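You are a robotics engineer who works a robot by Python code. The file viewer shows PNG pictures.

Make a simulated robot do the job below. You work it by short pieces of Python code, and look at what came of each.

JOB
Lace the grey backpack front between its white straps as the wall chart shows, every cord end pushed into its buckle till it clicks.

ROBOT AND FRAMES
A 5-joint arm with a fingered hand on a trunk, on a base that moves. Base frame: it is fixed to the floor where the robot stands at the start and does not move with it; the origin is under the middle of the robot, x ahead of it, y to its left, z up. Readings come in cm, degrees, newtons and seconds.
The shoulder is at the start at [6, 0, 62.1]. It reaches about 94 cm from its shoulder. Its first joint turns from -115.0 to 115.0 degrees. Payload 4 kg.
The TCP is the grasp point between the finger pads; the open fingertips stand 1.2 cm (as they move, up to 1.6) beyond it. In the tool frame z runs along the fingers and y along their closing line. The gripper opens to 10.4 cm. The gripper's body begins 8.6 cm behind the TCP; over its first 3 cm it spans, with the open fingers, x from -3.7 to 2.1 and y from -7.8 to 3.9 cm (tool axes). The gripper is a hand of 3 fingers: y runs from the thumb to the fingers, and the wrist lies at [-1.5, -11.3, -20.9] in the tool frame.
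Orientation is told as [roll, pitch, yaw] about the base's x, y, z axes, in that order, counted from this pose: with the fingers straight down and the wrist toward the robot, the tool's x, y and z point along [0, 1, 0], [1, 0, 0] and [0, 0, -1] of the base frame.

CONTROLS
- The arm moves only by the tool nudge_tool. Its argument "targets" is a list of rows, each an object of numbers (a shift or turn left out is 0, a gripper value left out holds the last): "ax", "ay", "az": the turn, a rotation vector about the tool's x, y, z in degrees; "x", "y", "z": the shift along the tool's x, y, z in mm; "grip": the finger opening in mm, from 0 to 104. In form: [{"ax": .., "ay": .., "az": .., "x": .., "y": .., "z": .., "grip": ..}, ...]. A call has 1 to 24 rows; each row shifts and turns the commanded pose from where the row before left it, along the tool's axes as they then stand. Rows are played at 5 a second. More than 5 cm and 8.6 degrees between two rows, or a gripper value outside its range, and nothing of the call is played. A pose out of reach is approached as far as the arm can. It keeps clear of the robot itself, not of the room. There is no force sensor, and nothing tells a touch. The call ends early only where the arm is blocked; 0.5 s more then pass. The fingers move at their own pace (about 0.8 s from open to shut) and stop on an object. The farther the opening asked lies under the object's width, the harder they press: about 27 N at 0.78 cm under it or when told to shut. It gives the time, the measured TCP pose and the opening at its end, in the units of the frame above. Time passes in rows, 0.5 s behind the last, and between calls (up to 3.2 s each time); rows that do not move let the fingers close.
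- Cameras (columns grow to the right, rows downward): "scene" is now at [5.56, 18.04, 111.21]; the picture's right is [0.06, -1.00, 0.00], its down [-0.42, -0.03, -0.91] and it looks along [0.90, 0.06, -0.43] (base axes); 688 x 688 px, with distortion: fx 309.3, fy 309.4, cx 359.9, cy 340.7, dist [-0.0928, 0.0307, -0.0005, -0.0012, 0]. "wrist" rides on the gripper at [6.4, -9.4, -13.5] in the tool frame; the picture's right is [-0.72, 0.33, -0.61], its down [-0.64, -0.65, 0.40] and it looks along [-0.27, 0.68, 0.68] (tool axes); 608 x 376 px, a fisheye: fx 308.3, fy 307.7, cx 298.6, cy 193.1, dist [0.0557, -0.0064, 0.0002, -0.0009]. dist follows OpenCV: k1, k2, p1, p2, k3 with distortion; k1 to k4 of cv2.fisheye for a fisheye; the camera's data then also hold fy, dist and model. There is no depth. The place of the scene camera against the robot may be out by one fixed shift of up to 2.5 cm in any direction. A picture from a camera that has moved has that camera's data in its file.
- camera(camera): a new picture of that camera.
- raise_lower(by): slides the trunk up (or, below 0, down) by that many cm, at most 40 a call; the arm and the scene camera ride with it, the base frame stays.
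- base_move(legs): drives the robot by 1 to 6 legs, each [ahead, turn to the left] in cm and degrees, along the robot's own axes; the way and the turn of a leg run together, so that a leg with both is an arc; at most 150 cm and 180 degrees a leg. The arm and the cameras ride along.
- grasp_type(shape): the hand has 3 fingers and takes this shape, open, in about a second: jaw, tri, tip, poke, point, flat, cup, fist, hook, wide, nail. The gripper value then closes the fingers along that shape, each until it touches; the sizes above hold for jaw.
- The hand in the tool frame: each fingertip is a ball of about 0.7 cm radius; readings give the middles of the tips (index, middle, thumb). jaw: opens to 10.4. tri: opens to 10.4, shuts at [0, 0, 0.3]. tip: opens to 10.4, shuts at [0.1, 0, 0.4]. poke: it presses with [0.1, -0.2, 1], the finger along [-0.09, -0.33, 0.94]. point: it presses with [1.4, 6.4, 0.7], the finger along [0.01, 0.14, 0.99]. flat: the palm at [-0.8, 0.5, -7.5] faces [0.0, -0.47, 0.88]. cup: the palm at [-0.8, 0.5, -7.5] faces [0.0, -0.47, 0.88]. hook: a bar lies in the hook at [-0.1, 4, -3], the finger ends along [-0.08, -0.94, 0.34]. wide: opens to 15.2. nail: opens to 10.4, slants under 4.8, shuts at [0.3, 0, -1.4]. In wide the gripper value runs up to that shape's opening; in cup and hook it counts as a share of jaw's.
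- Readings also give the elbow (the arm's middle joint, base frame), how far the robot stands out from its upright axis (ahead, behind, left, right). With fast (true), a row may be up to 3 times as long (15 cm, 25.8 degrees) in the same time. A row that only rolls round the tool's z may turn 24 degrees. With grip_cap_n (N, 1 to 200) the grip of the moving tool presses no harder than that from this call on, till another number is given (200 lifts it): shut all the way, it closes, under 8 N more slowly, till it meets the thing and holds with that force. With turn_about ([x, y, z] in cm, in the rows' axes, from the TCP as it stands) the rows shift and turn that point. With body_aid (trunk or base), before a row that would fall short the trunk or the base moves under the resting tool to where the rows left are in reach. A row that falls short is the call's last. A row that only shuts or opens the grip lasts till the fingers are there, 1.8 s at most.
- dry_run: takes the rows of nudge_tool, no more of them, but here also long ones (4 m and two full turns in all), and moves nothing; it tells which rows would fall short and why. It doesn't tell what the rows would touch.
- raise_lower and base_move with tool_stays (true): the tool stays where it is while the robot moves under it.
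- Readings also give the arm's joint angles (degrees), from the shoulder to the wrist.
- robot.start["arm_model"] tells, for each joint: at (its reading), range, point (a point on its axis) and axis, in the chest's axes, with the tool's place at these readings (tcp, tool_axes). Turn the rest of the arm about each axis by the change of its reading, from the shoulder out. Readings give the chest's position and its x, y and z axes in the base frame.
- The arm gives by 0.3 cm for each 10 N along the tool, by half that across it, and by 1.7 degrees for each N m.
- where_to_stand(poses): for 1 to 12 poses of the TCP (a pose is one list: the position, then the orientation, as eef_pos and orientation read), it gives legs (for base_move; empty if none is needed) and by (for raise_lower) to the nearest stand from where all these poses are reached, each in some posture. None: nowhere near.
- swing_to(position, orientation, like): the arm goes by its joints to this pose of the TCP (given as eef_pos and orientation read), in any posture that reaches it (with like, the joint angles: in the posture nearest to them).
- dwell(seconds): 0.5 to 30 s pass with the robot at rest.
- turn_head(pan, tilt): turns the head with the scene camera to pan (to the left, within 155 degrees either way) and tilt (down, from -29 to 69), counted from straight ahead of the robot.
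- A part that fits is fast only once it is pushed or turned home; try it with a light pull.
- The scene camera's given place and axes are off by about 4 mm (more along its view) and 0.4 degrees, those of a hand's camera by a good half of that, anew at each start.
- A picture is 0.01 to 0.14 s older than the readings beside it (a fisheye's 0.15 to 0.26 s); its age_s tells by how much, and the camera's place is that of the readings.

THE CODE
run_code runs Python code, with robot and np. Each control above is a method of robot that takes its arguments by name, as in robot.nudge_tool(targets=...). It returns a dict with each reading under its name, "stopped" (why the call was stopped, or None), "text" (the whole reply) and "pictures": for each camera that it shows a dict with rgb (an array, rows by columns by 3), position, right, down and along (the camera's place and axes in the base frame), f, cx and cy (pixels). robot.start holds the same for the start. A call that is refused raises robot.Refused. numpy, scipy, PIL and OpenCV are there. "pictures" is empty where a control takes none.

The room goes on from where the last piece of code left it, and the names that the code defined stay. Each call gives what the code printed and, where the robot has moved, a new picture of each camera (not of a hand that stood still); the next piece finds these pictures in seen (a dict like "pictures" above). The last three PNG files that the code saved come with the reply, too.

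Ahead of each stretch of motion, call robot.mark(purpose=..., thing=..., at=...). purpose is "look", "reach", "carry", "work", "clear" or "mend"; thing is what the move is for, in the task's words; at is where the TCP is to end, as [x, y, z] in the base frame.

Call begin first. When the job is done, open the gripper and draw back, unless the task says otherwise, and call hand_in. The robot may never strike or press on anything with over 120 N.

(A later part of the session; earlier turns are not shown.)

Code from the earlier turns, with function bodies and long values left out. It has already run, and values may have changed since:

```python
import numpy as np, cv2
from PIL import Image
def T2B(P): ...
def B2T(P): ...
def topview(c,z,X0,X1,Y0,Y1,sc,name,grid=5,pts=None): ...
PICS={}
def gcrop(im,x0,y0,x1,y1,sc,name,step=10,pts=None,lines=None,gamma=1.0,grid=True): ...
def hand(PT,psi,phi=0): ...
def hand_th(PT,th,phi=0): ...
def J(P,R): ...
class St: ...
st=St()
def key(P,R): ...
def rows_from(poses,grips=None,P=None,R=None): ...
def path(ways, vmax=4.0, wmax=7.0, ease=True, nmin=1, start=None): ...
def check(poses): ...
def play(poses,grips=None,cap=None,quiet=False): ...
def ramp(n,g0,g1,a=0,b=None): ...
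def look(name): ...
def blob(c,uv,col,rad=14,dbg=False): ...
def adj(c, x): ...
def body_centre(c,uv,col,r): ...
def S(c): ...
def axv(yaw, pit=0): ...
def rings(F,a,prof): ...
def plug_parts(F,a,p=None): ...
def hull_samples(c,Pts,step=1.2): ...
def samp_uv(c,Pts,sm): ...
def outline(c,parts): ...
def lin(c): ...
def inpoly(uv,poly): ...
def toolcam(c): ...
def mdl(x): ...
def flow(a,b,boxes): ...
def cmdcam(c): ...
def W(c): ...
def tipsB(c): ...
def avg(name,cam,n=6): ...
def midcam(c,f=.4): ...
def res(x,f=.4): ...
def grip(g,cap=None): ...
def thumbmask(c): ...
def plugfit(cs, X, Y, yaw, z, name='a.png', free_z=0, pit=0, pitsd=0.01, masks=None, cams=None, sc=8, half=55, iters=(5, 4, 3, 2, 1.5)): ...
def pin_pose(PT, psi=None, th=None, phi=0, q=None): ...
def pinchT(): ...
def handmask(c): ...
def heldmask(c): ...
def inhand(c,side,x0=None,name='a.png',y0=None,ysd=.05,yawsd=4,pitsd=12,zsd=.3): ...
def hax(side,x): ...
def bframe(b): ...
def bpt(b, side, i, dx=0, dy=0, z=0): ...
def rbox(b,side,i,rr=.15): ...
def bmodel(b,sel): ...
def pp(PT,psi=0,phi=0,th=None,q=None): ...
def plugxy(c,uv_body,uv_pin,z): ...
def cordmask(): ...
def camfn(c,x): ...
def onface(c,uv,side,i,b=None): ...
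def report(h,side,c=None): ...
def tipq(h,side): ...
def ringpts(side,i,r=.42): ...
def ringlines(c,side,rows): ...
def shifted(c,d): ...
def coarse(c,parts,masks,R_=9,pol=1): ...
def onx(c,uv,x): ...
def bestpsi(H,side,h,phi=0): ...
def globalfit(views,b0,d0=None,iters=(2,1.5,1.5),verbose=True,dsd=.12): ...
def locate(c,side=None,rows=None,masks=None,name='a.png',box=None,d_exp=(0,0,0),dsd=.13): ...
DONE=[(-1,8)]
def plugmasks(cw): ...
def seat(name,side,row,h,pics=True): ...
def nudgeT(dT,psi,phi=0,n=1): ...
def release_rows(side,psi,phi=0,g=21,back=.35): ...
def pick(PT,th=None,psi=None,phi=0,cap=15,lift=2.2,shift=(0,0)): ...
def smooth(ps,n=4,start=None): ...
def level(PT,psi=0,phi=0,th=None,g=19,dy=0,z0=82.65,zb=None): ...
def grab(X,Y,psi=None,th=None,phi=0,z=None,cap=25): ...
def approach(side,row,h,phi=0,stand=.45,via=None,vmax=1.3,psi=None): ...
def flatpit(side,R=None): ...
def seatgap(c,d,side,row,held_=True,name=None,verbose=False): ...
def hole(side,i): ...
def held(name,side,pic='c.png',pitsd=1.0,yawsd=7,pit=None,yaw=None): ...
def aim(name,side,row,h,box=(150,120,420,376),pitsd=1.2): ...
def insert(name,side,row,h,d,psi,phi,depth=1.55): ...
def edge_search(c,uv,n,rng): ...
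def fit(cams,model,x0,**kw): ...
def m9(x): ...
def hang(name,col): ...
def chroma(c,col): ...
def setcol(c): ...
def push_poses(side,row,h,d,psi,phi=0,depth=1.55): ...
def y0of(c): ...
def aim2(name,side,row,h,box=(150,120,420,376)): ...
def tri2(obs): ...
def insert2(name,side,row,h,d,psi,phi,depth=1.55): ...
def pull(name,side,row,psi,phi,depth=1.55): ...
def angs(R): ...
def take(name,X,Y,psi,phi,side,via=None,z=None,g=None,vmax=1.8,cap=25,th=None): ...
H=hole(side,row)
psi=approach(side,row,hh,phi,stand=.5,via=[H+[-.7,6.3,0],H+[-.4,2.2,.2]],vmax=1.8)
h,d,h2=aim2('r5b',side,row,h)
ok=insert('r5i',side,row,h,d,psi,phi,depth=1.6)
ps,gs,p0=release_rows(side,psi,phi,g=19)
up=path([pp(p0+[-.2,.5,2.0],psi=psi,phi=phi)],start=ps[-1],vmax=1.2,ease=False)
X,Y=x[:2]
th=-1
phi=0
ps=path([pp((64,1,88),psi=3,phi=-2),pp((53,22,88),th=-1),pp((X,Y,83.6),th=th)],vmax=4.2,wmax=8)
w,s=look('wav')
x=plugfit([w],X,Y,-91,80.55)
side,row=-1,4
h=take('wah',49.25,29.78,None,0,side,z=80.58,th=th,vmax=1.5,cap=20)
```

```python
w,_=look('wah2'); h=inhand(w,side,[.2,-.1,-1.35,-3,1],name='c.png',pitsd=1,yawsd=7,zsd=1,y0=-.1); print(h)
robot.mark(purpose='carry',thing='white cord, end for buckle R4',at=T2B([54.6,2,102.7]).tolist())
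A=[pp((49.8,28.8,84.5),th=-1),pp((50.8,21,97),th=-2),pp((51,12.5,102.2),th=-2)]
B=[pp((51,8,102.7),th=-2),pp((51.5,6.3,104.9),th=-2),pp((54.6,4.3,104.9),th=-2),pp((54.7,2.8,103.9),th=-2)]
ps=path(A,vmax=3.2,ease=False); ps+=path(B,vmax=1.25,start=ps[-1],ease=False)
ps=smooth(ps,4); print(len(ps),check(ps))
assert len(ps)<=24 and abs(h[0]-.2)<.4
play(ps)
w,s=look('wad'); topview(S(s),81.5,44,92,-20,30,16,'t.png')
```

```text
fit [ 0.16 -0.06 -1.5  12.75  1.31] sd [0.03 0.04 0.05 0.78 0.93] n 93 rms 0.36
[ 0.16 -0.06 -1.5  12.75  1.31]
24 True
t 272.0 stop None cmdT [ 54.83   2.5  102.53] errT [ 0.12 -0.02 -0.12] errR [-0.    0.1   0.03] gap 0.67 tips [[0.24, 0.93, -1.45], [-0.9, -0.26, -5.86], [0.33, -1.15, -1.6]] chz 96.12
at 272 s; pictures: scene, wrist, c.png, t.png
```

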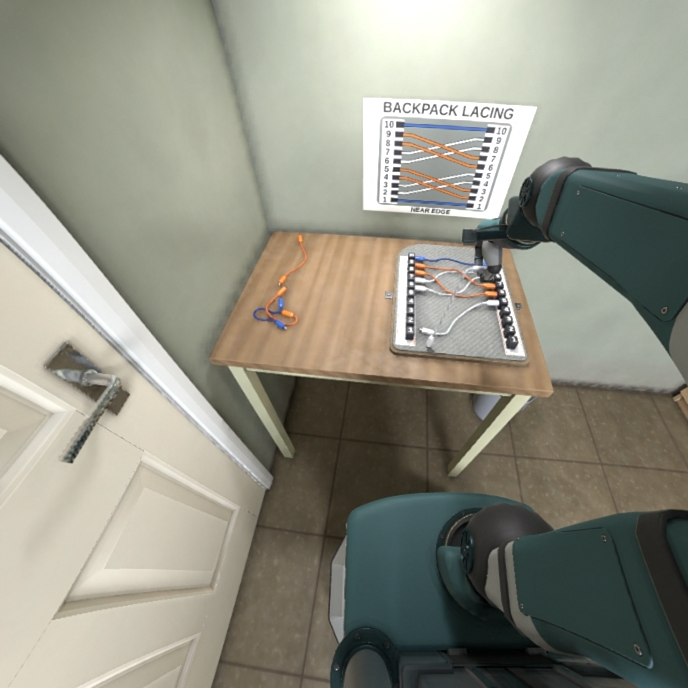

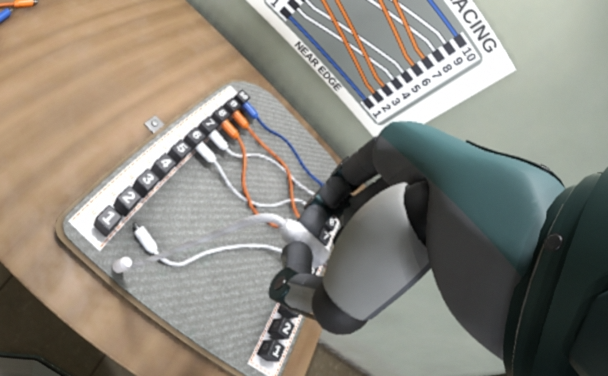

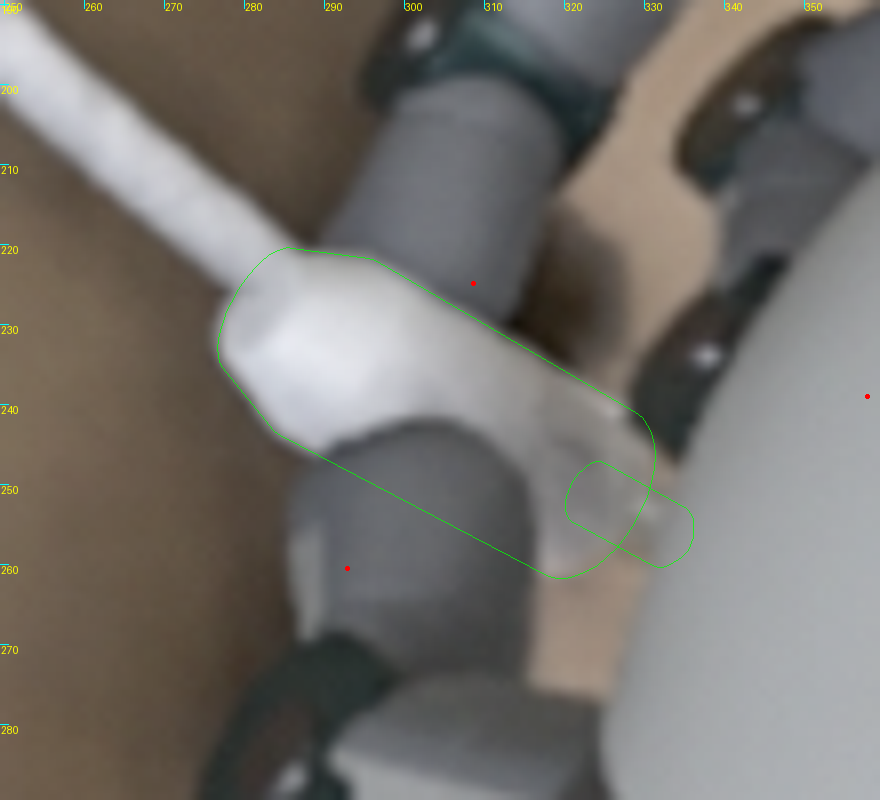

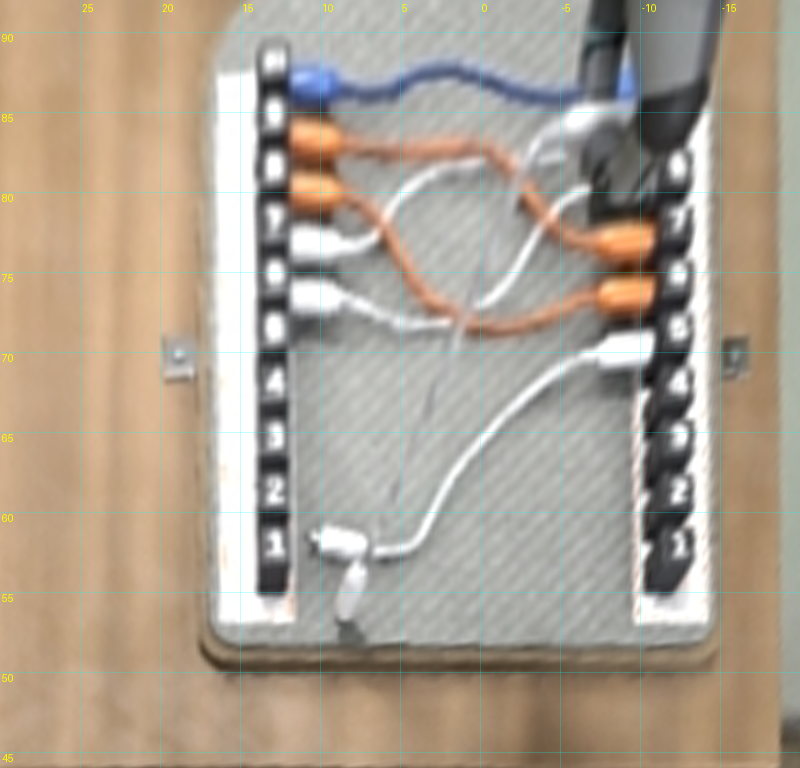

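```python
h=inhand(w,side,[.16,-.1,-1.4,3,1],name='c.png',pitsd=1.5,yawsd=7,zsd=1,y0=-.1); print(h)
phi=-4; H=hole(side,row); hh=h.copy()
psi,e=bestpsi(H,side,hh,phi); q=tipq(hh,side); print(psi,e)
robot.mark(purpose='carry',thing='white cord, end for buckle R4',at=T2B(H+[0,2.8,-1.3]).tolist())
ways=[pp((55.5,-2,103.7),th=-2),pp((56.3,-5.5,100.7),th=-2),pp((57.5,-7.5,94.5),th=-3,phi=-1),pp((60.5,-6.5,88.3),th=-4,phi=-3),pp(H+[-1.3,1.6,1.2],psi=psi,phi=phi,q=q),pp(H+[0,1.0,.2],psi=psi,phi=phi,q=q)]
ps=path(ways,vmax=2.4); ps+=[pp(H+[0,.5,.15],psi=psi,phi=phi,q=q)]; print(len(ps))
play(ps)
h,d,h2=aim2('r4b',side,row,h); topview(S(PICS['sr4b']),81.5,44,92,-20,30,16,'t.png')
```

```text
fit [ 0.07 -0.08 -1.38 -3.02  1.59] sd [0.03 0.05 0.05 1.29 1.4 ] n 84 rms 0.35
[ 0.07 -0.08 -1.38 -3.02  1.59]
-1.364035507940968 7.681862880472541
15
t 275.5 stop None cmdT [65.71 -7.37 81.63] errT [ 0.1   0.21 -0.13] errR [ 0.17 -0.    0.18] gap 0.61 tips [[0.38, 0.78, -1.42], [-0.9, -0.26, -5.86], [0.21, -1.32, -1.59]] chz 96.03
fit [ 0.07 -0.09 -1.36 -1.57  0.18] sd [0.03 0.04 0.05 1.02 1.11] n 84 rms 0.25
offset [-0.02  0.33 -0.16] sd [0.03 0.07 0.05] n 118 rms 0.26
tip-hole [0.03 0.84 0.03] yaw err -3.4 pitch 7.0
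fit [ 0.06 -0.07 -1.34 -0.64  1.43] sd [0.07 0.1  0.13 3.04 3.87] n 85 rms 0.26
free-fit tip minus fit tip [ 0.06 -0.03 -0.06]
at 276 s; pictures: scene, wrist, b.png, a.png, t.png
```

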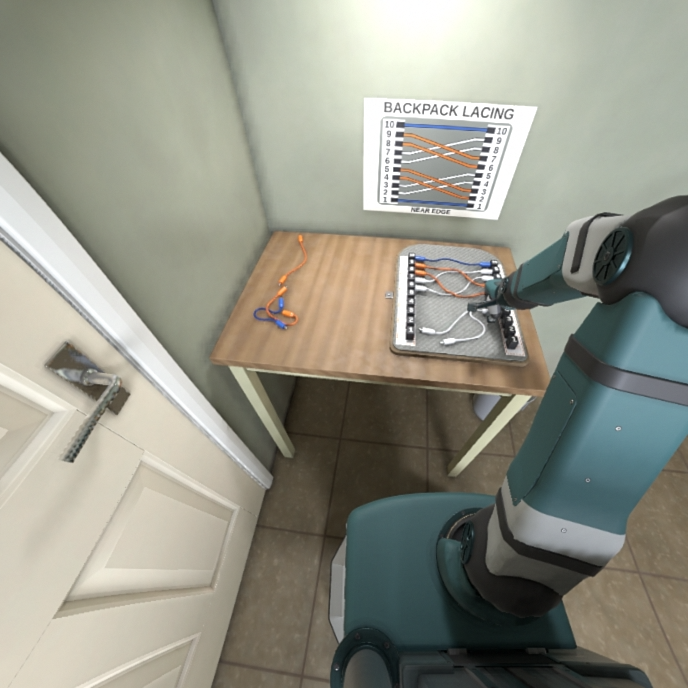

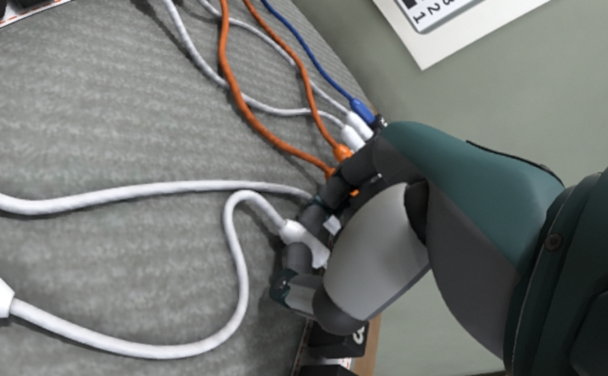

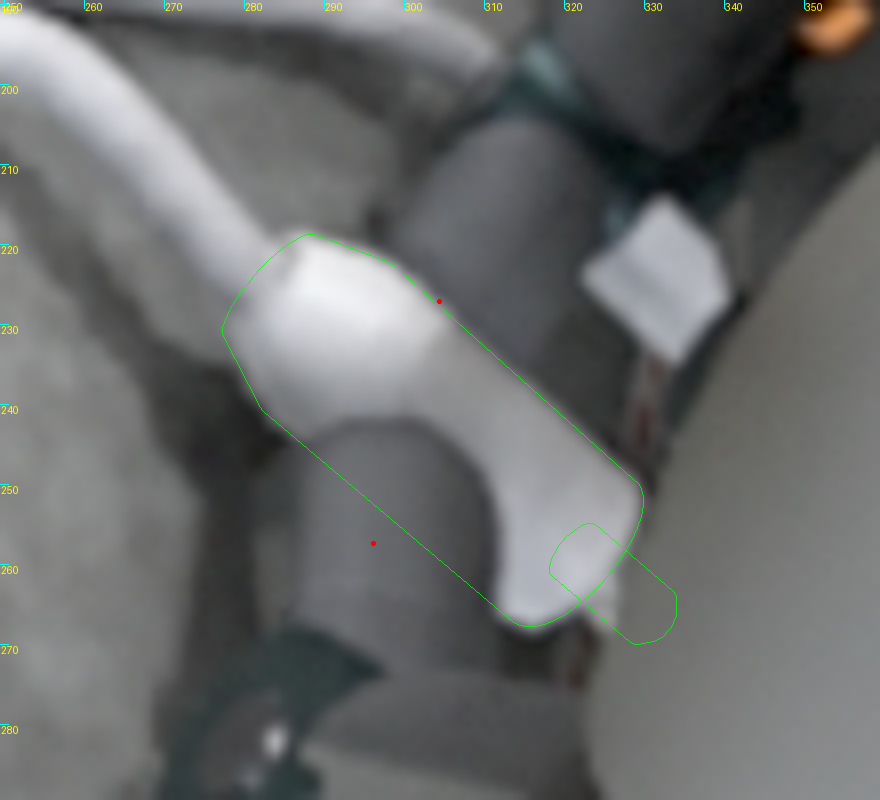

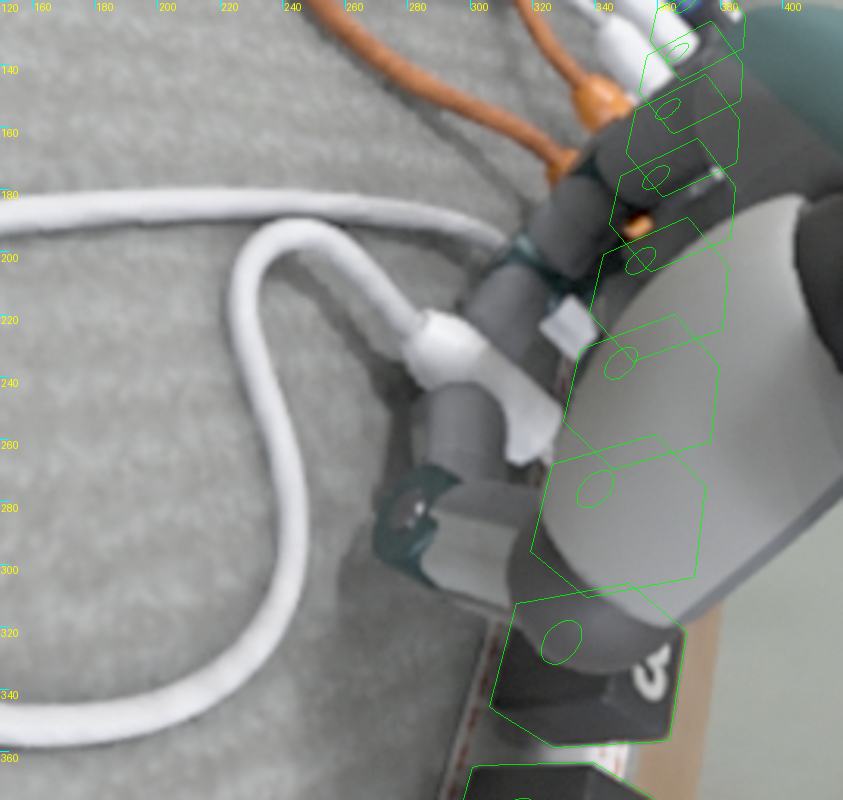

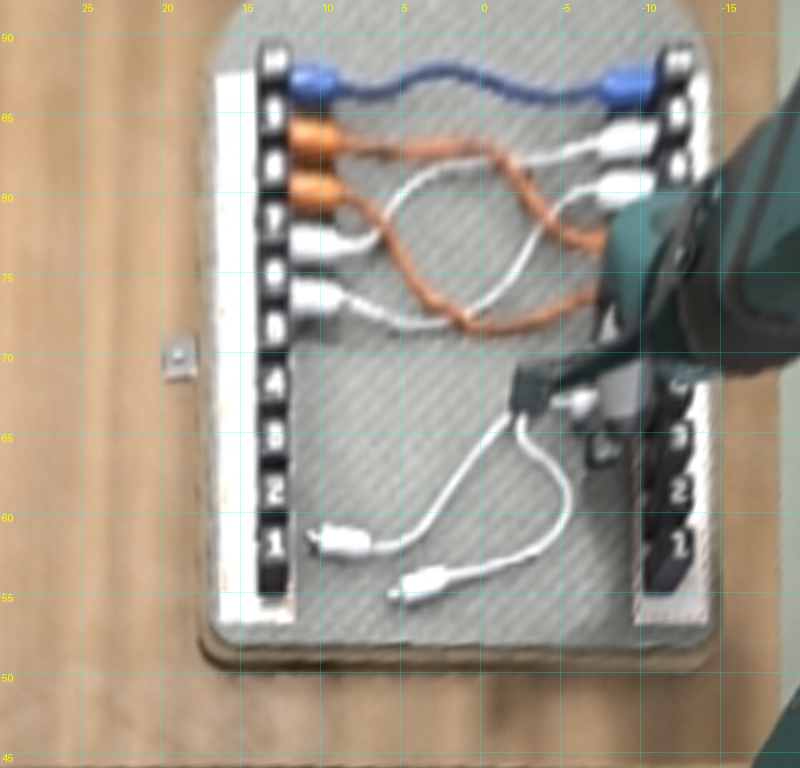

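```python
h=(h+h2)/2
robot.mark(purpose='work',thing='white cord end into buckle R4',at=T2B(H+[0,1.5,-1.3]).tolist())
ok=insert2('r4i',side,row,h,d,psi,phi,depth=1.6); print(ok)
```

```text
t 276.7 stop None cmdT [65.61 -8.53 81.69] errT [-0.16  0.38  0.05] errR [-0.07 -0.2   0.36] gap 0.55 tips [[0.38, 0.78, -1.42], [-0.9, -0.26, -5.86], [0.21, -1.32, -1.59]] chz 96.02
fit [ 0.03 -0.08 -1.29  1.33  0.85] sd [0.03 0.04 0.05 1.59 2.02] n 84 rms 0.26
offset [-0.09  0.44 -0.1 ] sd [0.04 0.08 0.07] n 161 rms 0.28
half way: tip [-0.01 -0.25  0.11]
t 277.7 stop None cmdT [65.54 -9.5  81.83] errT [-0.08  0.61  0.11] errR [-0.18 -0.4   0.65] gap 0.5 tips [[0.38, 0.78, -1.42], [-0.9, -0.26, -5.86], [0.21, -1.32, -1.59]] chz 96.07
offset [ 0.09  0.28 -0.04] sd [0.04 0.07 0.08] n 160 rms 0.24
pushed: gap [0.14 0.02 0.03]
t 278.7 stop None cmdT [65.54 -8.38 81.82] errT [ 0.04 -0.02  0.1 ] errR [ 0.1  -0.7  -0.23] gap 0.55 tips [[0.28, 0.83, -1.35], [-0.88, -0.11, -5.88], [0.1, -1.34, -1.56]] chz 96.02
offset [-0.04 -0.27 -0.11] sd [0.04 0.08 0.07] n 156 rms 0.23
pulled: gap [ 0.02 -0.11 -0.11] hand held back by 0.27
True
at 279 s; pictures: scene, wrist, a.png, b.png
```

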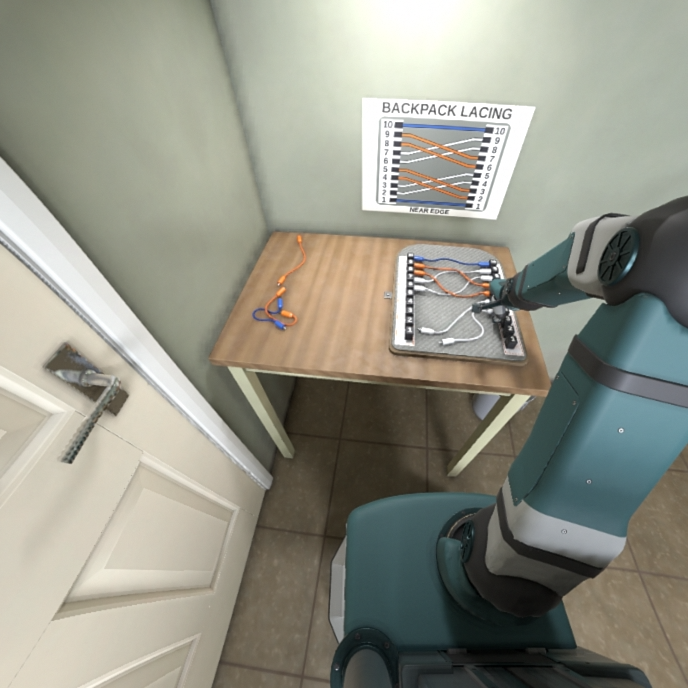

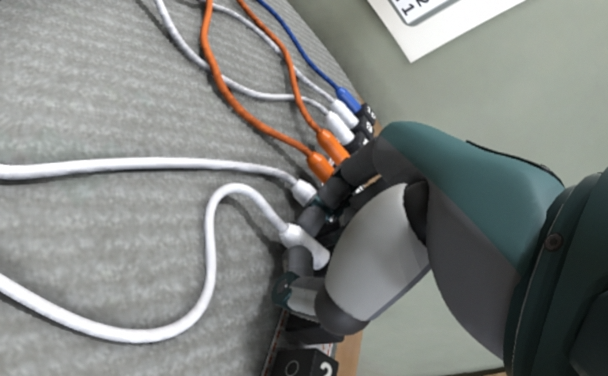

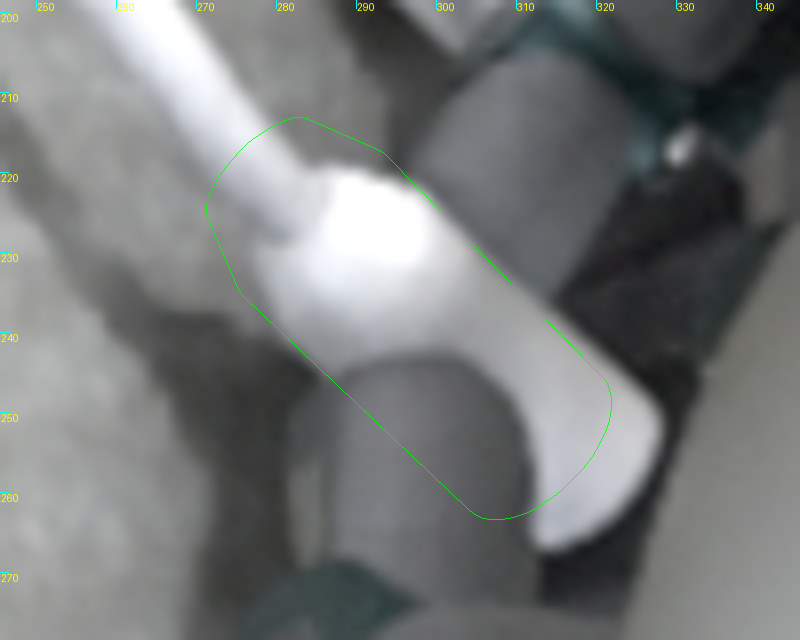

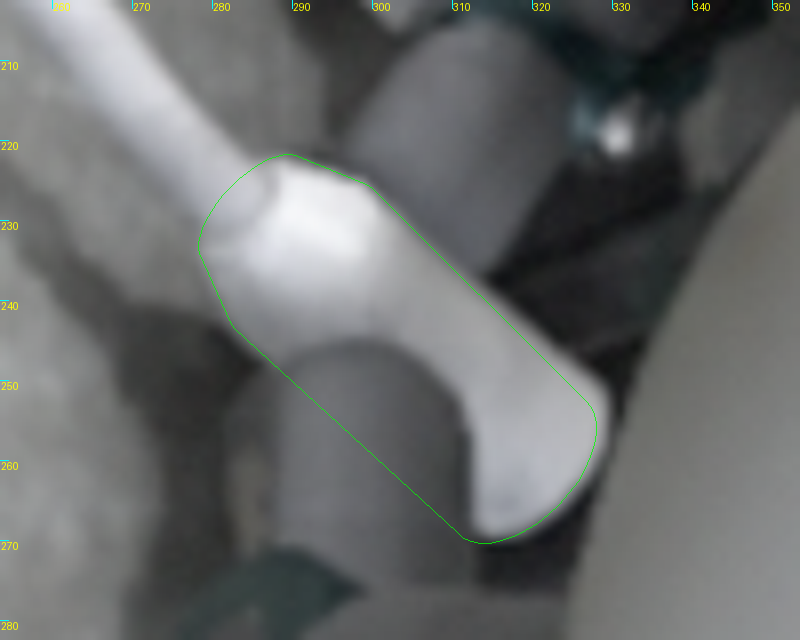

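```python
DONE.append((-1,4))
_loc=locate
def locate2(c,side,dsd=.2,name=None,box=None):
    e=B2T(c['Pm']-c['Pc']); d0=np.array([e[0]*.5,e[1]*.9,-.08]); c2=dict(c); c2['Pc']=c['Pc']+T2B(d0)
    return d0+_loc(c2,side=side,name=name,dsd=dsd,box=box)
w=PICS['wr4ia']; d2=locate2(w,-1); print(d2,seatgap(w,d2,-1,4))
w=PICS['wr5ia']; d2=locate2(w,-1); print(d2,seatgap(w,d2,-1,5))
setcol('o'); cs=[PICS['wwav'],PICS['wwah2'],PICS['sr10ib']]
xa=plugfit(cs,68.6,48.3,-17,80.55,half=30,name='a.png'); xc=plugfit(cs,73.5,49.6,178,80.55,half=30,name='b.png'); xb=plugfit(cs,60.5,44.5,72,80.55,half=30,name=None)
topview(W(PICS['wwav']),80.4,50,80,36,58,30,'t.png')
for p_ in (45,50,55,60): print(p_,round(pin_pose((xa[0],xa[1],80.6),psi=p_,phi=-2)[2],1))
```

```text
offset [-0.05  0.09  0.01] sd [0.04 0.07 0.07] n 150 rms 0.24
[-0.09  0.64 -0.07] [-0.03 -0.07 -0.07]
offset [-0.08  0.06  0.05] sd [0.04 0.07 0.07] n 146 rms 0.26
[-0.18  0.62 -0.03] [-0.08 -0.06 -0.05]
fit [ 69.05  48.67 -20.33  80.55  -0.  ] sd [0.06 0.04 2.5  0.   0.01] n 123 rms 0.44
fit [ 73.66  49.81 162.54  80.55   0.  ] sd [0.08 0.04 2.8  0.   0.01] n 109 rms 0.49
fit [60.67 44.58 74.96 80.55  0.  ] sd [0.02 0.04 1.25 0.   0.01] n 144 rms 0.45
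45 -5.1
50 -8.9
55 -12.9
60 -17.2
at 279 s; pictures: a.png, b.png, t.png
```

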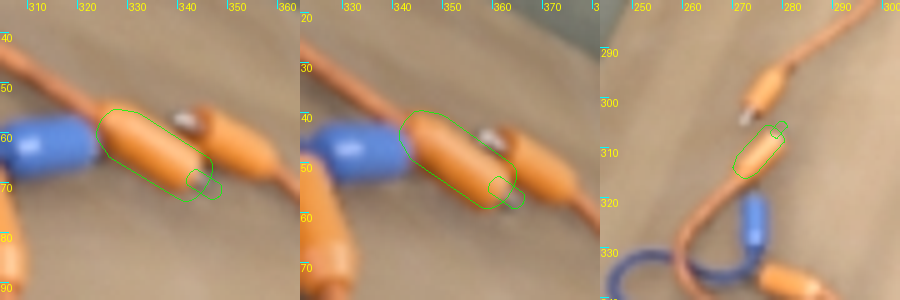

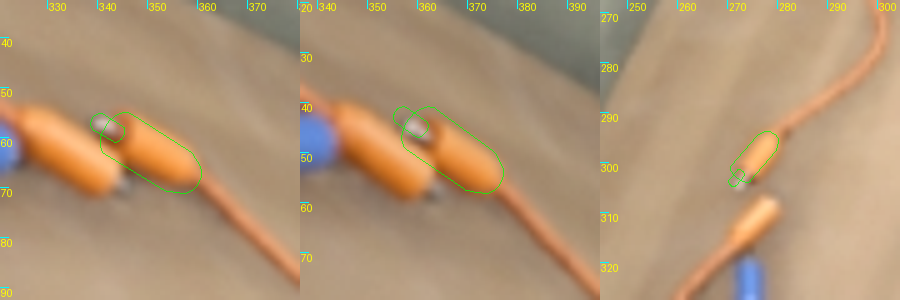

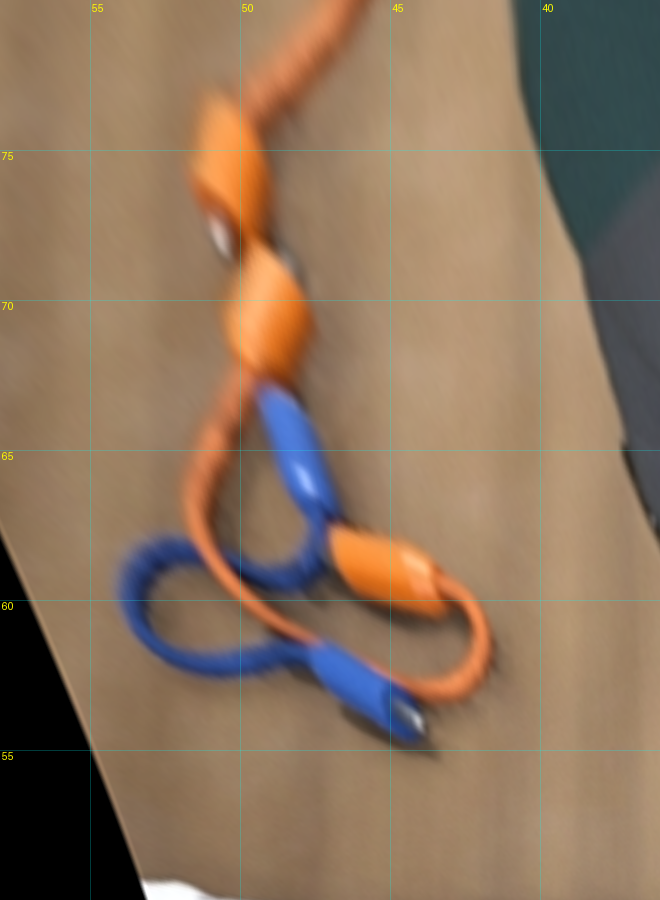

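```python
def insert(name,side,row,h,d,psi,phi,depth=1.55,staged=False):
    ps=push_poses(side,row,h,d,psi,phi,depth)
    if staged:
        play(ps[:-3],cap=25); w,_=look(name+'m'); hm=inhand(w,side,h,name=None,pitsd=3,yawsd=6,zsd=1,y0=h[1]); dm=locate2(w,side)
        tip=B2T(st.P+st.R@tipq(hm,side))+dm-hole(side,row); print('half way: tip',tip)
        if tip[1]*side<.15: print('STALLED?'); return False
        ps=ps[-3:]
    play(ps,cap=25)
    w,_=look(name+'a'); d2=locate2(w,side); g=seatgap(w,d2,side,row,name='a.png'); print('pushed: gap',g,'d',d2)
    if abs(g[0])>.15 or abs(g[1])>.2: print('NOT SEATED?'); return False
    return pull(name,side,row,psi,phi,depth)
robot.mark(purpose='clear',thing='white cord end in buckle R4',at=T2B([65.3,-7.8,84.5]).tolist())
ps,gs,p0=release_rows(side,psi,phi,g=19)
up=path([pp(p0+[-.2,.5,2.0],psi=psi,phi=phi)],start=ps[-1],vmax=1.2,ease=False)
play(ps+up,gs+[None]*len(up),cap=25)
X,Y=69.0,48.6; psi,phi=56,-2
robot.mark(purpose='reach',thing='orange cord for L5 to R3',at=T2B([X,Y,79.3]).tolist())
ps=path([pp((65,1,88),psi=5,phi=-3),pp((68,40,88),psi=48,phi=-2),pp((X,Y,83.7),psi=psi,phi=phi)],vmax=4.5,wmax=8); print(len(ps))
play(ps,ramp(len(ps),19,24))
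w,s=look('odv'); x=plugfit([w],X,Y,-20,80.55); print(x,angs(st.R))
```

```text
t 280.2 stop None cmdT [65.34 -8.23 83.82] errT [0.23 0.05 0.01] errR [-0.07 -0.1  -0.04] gap 2.27 tips [[0.16, 1.77, -1.45], [-0.88, -0.41, -4.77], [0.18, -1.81, -1.53]] chz 95.92
15
t 283.7 stop None cmdT [69.57 48.41 82.43] errT [ 0.07 -0.02 -0.09] errR [-0.   -0.01 -0.  ] gap 2.27 tips [[0.33, 1.8, -1.37], [-0.88, -0.41, -4.77], [0.16, -1.91, -1.46]] chz 95.93
fit [ 68.66  48.63 -21.    80.55  -0.  ] sd [0.02 0.01 0.49 0.   0.01] n 102 rms 0.23
[ 68.66  48.63 -21.    80.55  -0.  ] (np.float64(-13.785187115593256), np.float64(2.000000000000025), np.float64(55.50909570677024))
at 284 s; pictures: scene, wrist, a.png
```

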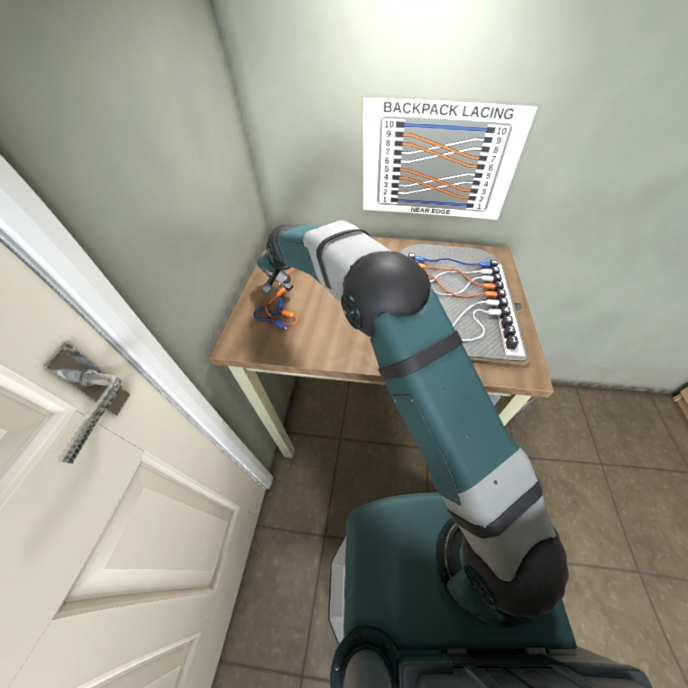

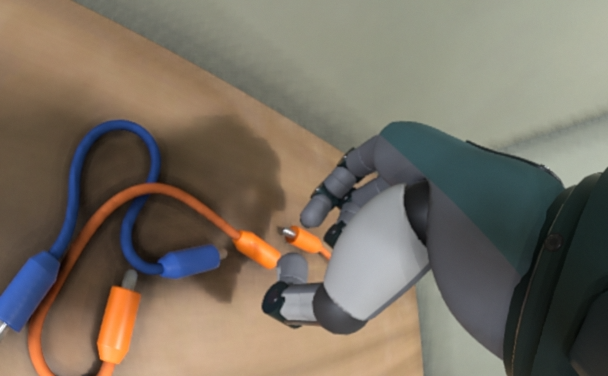

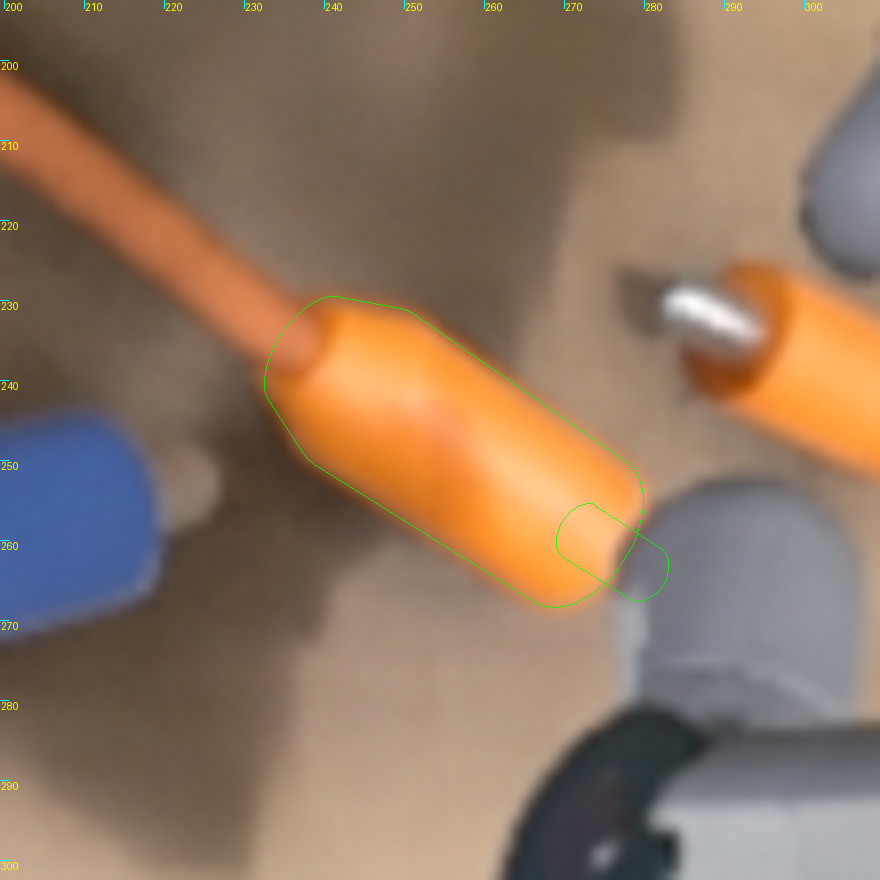

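```python
side,row=-1,3
h=take('odh',68.6,48.66,psi,phi,side,z=80.6,vmax=1.5,cap=22)
```

```text
t 286.0 stop None cmdT [69.17 48.47 79.32] errT [0.17 0.19 0.03] errR [ 0.11 -0.19 -0.  ] gap 0.89 tips [[0.36, 1.06, -1.5], [-0.93, -0.4, -5.1], [0.29, -1.17, -1.7]] chz 95.93
fit [ 0.37 -0.09 -1.52  3.62 13.32] sd [0.03 0.04 0.05 1.02 0.8 ] n 87 rms 0.27
centre [68.5  48.76 80.71] yaw -30.5 pitch 0.4 tip [70.57 47.54 80.72]
[ 0.37 -0.09 -1.52  3.62 13.32] 13.599960000869336
at 286 s; pictures: scene, wrist, c.png
```

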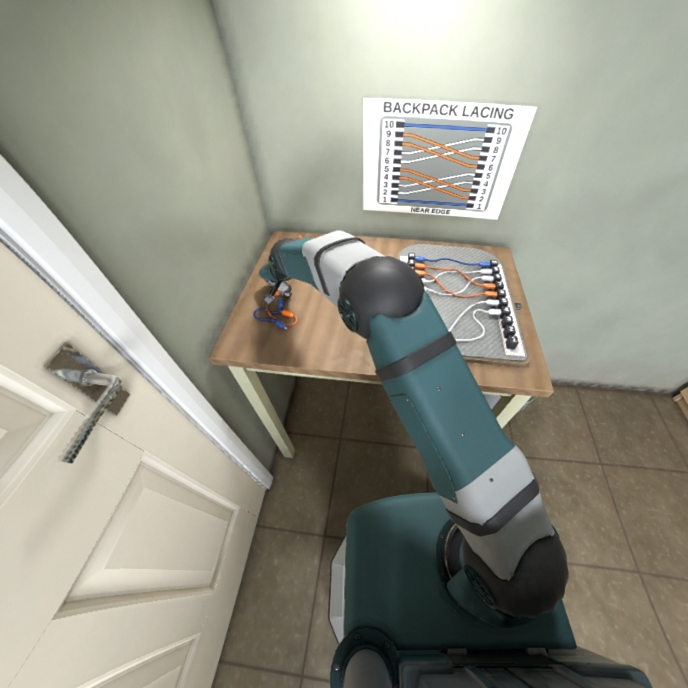

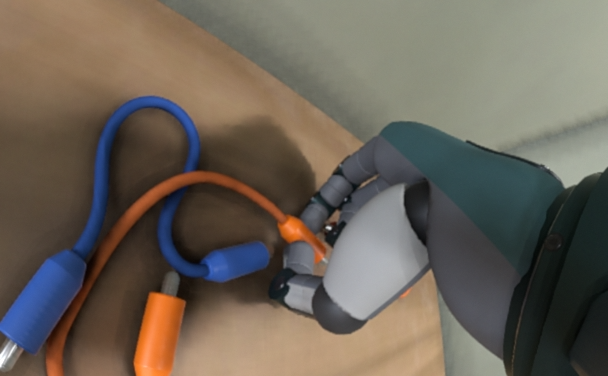

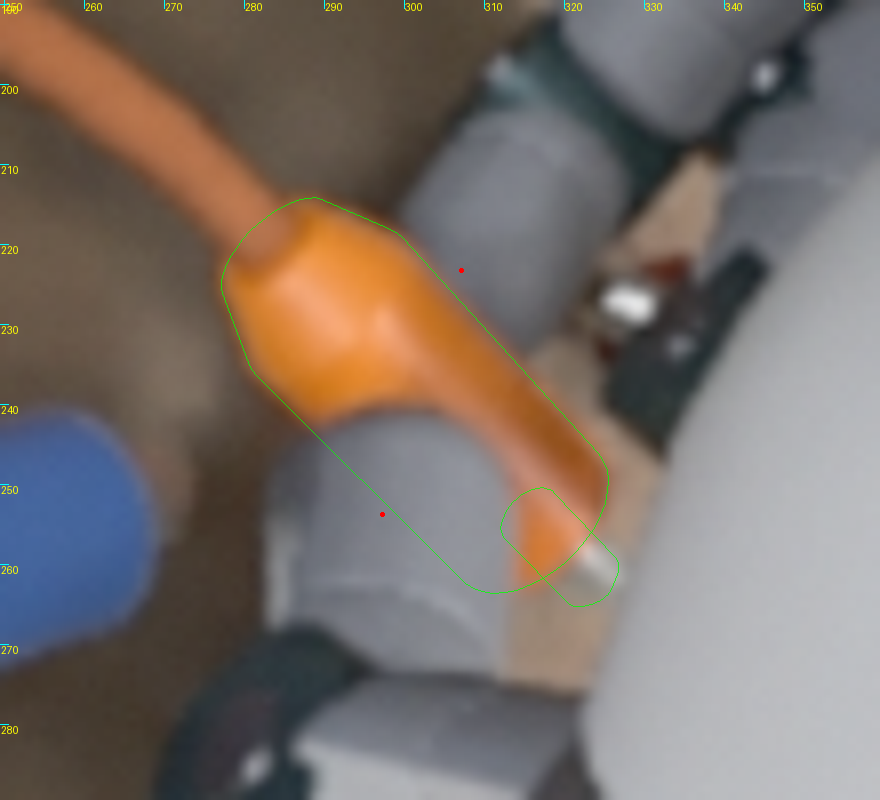

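```python
robot.mark(purpose='carry',thing='orange cord, end for buckle R3',at=T2B([68.6,4.9,103]).tolist())
A=[pp((68,48.3,84),th=-13.6,phi=-2),pp((65,45,94),th=-13,phi=-1),pp((64.5,41,101.5),th=-13),pp((65,36,102.3),th=-13),pp((67.3,19,102.45),th=-13)]
ps=smooth(path(A,vmax=3.0,ease=False),3); print(len(ps),check(ps))
play(ps)
w,s=look('odd'); topview(S(s),80.3,44,92,-20,60,11,'t.png')
```

```text
18 True
t 290.7 stop None cmdT [ 67.71  18.6  101.16] errT [ 0.2  -0.01 -0.08] errR [ 0.14 -0.03 -0.13] gap 0.74 tips [[0.25, 0.92, -1.37], [-0.83, -0.24, -5.95], [0.18, -1.24, -1.44]] chz 95.93
at 291 s; pictures: scene, wrist, t.png
```

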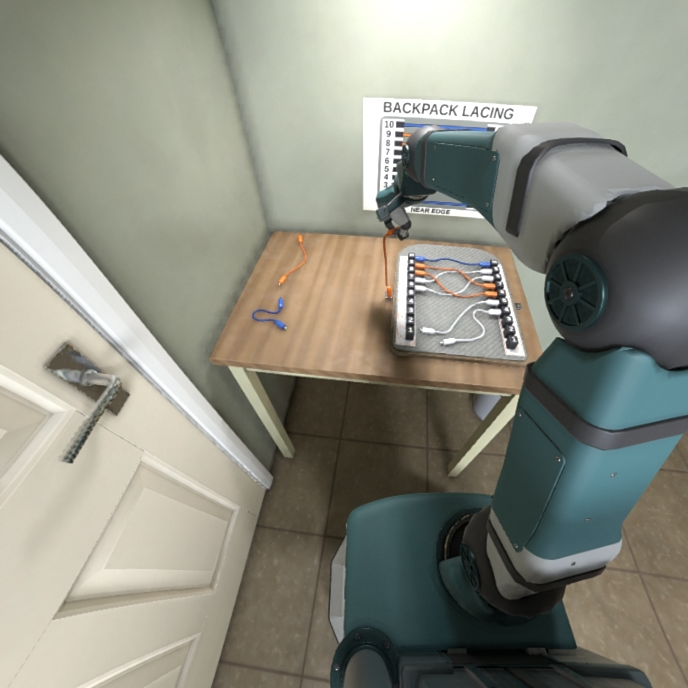

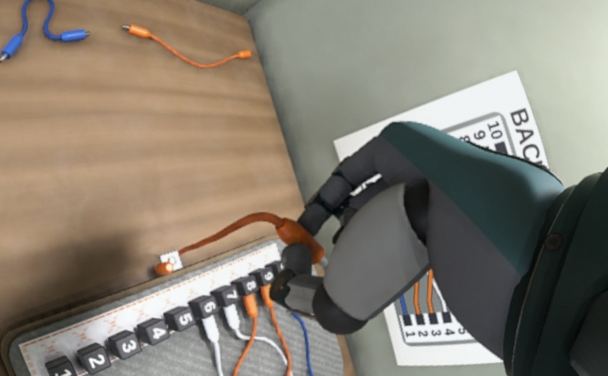

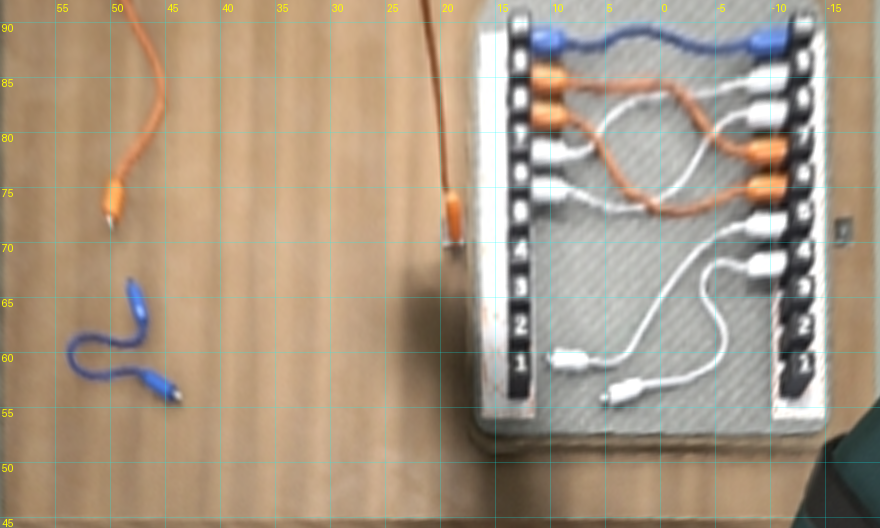

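```python
w0,s0=w,s
w,s=look('odd2')
ims=[]
for c,box in ((w0,(130,230,210,310)),(w,(130,230,210,310)),(s0,(365,265,415,315)),(s,(365,265,415,315))):
    ims.append(np.array(gcrop(c['rgb'],*box,400/(box[2]-box[0]),None,grid=False,gamma=.7)))
Image.fromarray(np.vstack([np.hstack(ims[:2]),np.hstack(ims[2:])])).save('a.png'); Image.fromarray(w['rgb']).save('b.png')
```

```text
at 293 s; pictures: a.png, b.png
```

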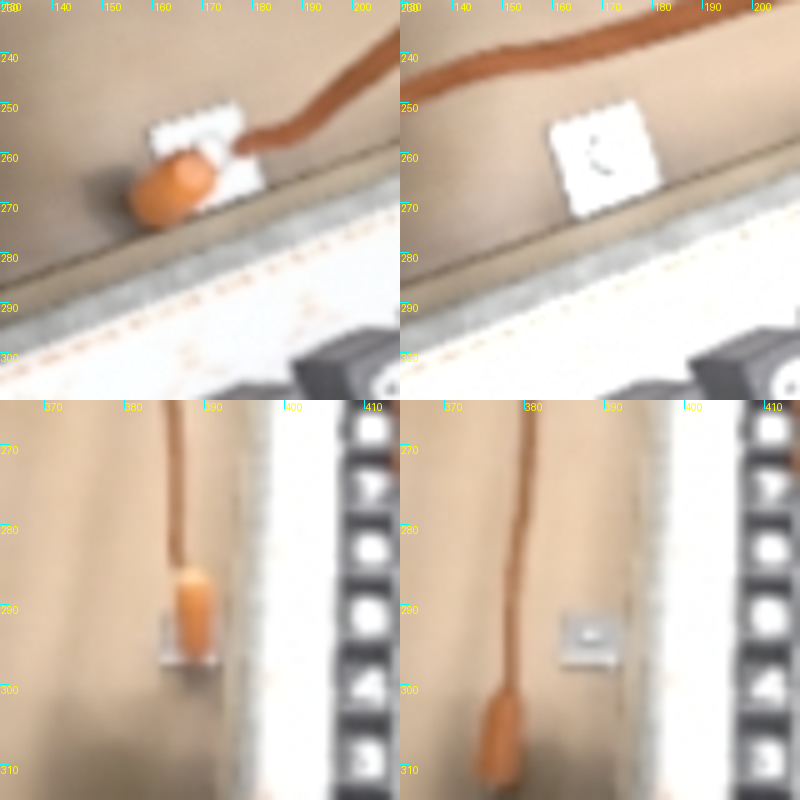

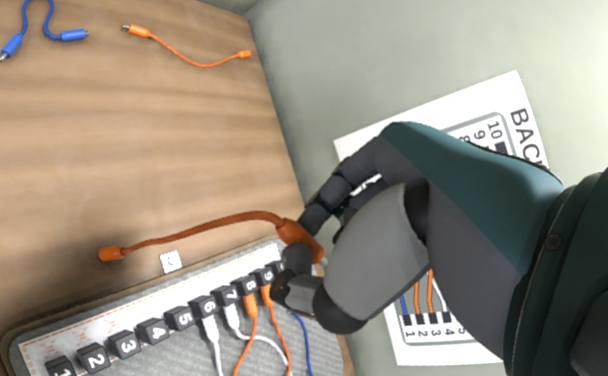

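```python
robot.mark(purpose='carry',thing='orange cord, end for buckle R3',at=T2B([68.6,4.9,103]).tolist())
play([pp((67.3,19,101.9),th=-13),pp((67.3,19,101.5),th=-13),pp((67.3,19,101.5),th=-13)])
w,s=look('odd3'); topview(S(s),79.9,54,92,0,40,16,'t.png')
```

```text
t 293.7 stop None cmdT [ 67.71  18.6  100.21] errT [ 0.11 -0.07 -0.13] errR [ 0.14 -0.03 -0.13] gap 0.74 tips [[0.25, 0.92, -1.37], [-0.83, -0.24, -5.95], [0.18, -1.24, -1.44]] chz 95.93
at 294 s; pictures: scene, wrist, t.png
```

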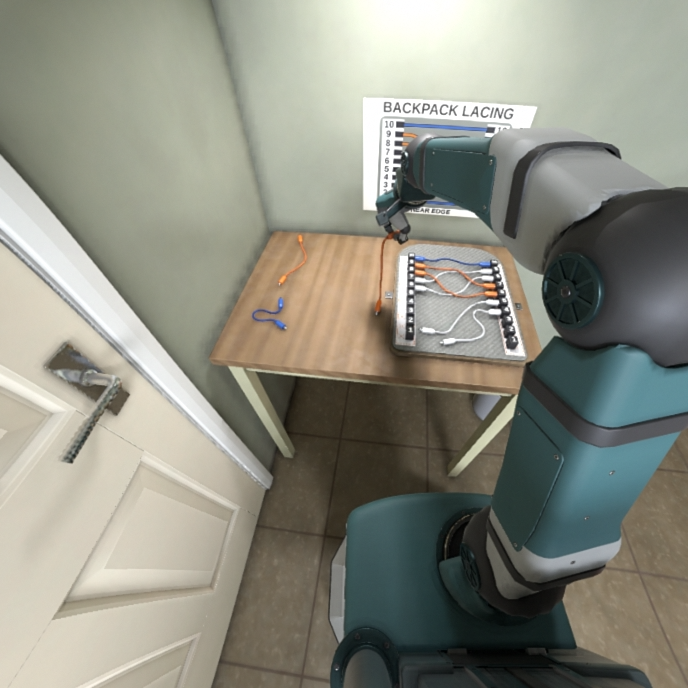

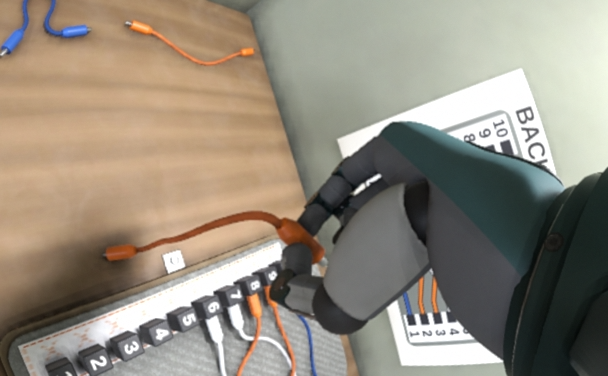

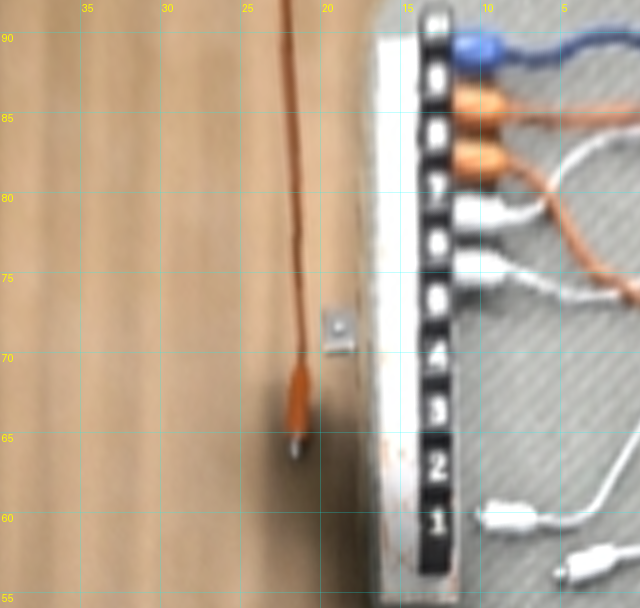

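```python
def hop(p0,p1,zs,th,phi=0):
    inc=np.cumsum([1,2,3,4,4,3,2,1])/20.; inc=np.r_[inc,np.ones(len(zs)-8)]
    return [pp((p0[0]+(p1[0]-p0[0])*f,p0[1]+(p1[1]-p0[1])*f,z),th=th,phi=phi) for f,z in zip(inc,zs)]
ps=[pp((66.4,19.1,101.75),th=-13),pp((65.6,19.2,102.0),th=-13),pp((65.5,19.2,102.5),th=-13)]
ps+=hop((65.5,19.2),(68.4,5.4),[104.3,106.3,107.4,107.5,107.5,107.5,107.2,105.6,104.0,103.3],-13)
ps+=[pp((68.3,4.6,103.0),th=-13)]
play(ps)
w,s=look('odl'); topview(S(s),81.5,44,92,-20,30,16,'t.png')
```

```text
t 297.5 stop None cmdT [ 68.6    4.11 101.71] errT [0.1  0.06 0.05] errR [-0.03  0.09 -0.21] gap 0.74 tips [[0.31, 0.93, -1.42], [-0.83, -0.24, -5.95], [0.18, -1.24, -1.44]] chz 95.93
at 298 s; pictures: scene, wrist, t.png
```

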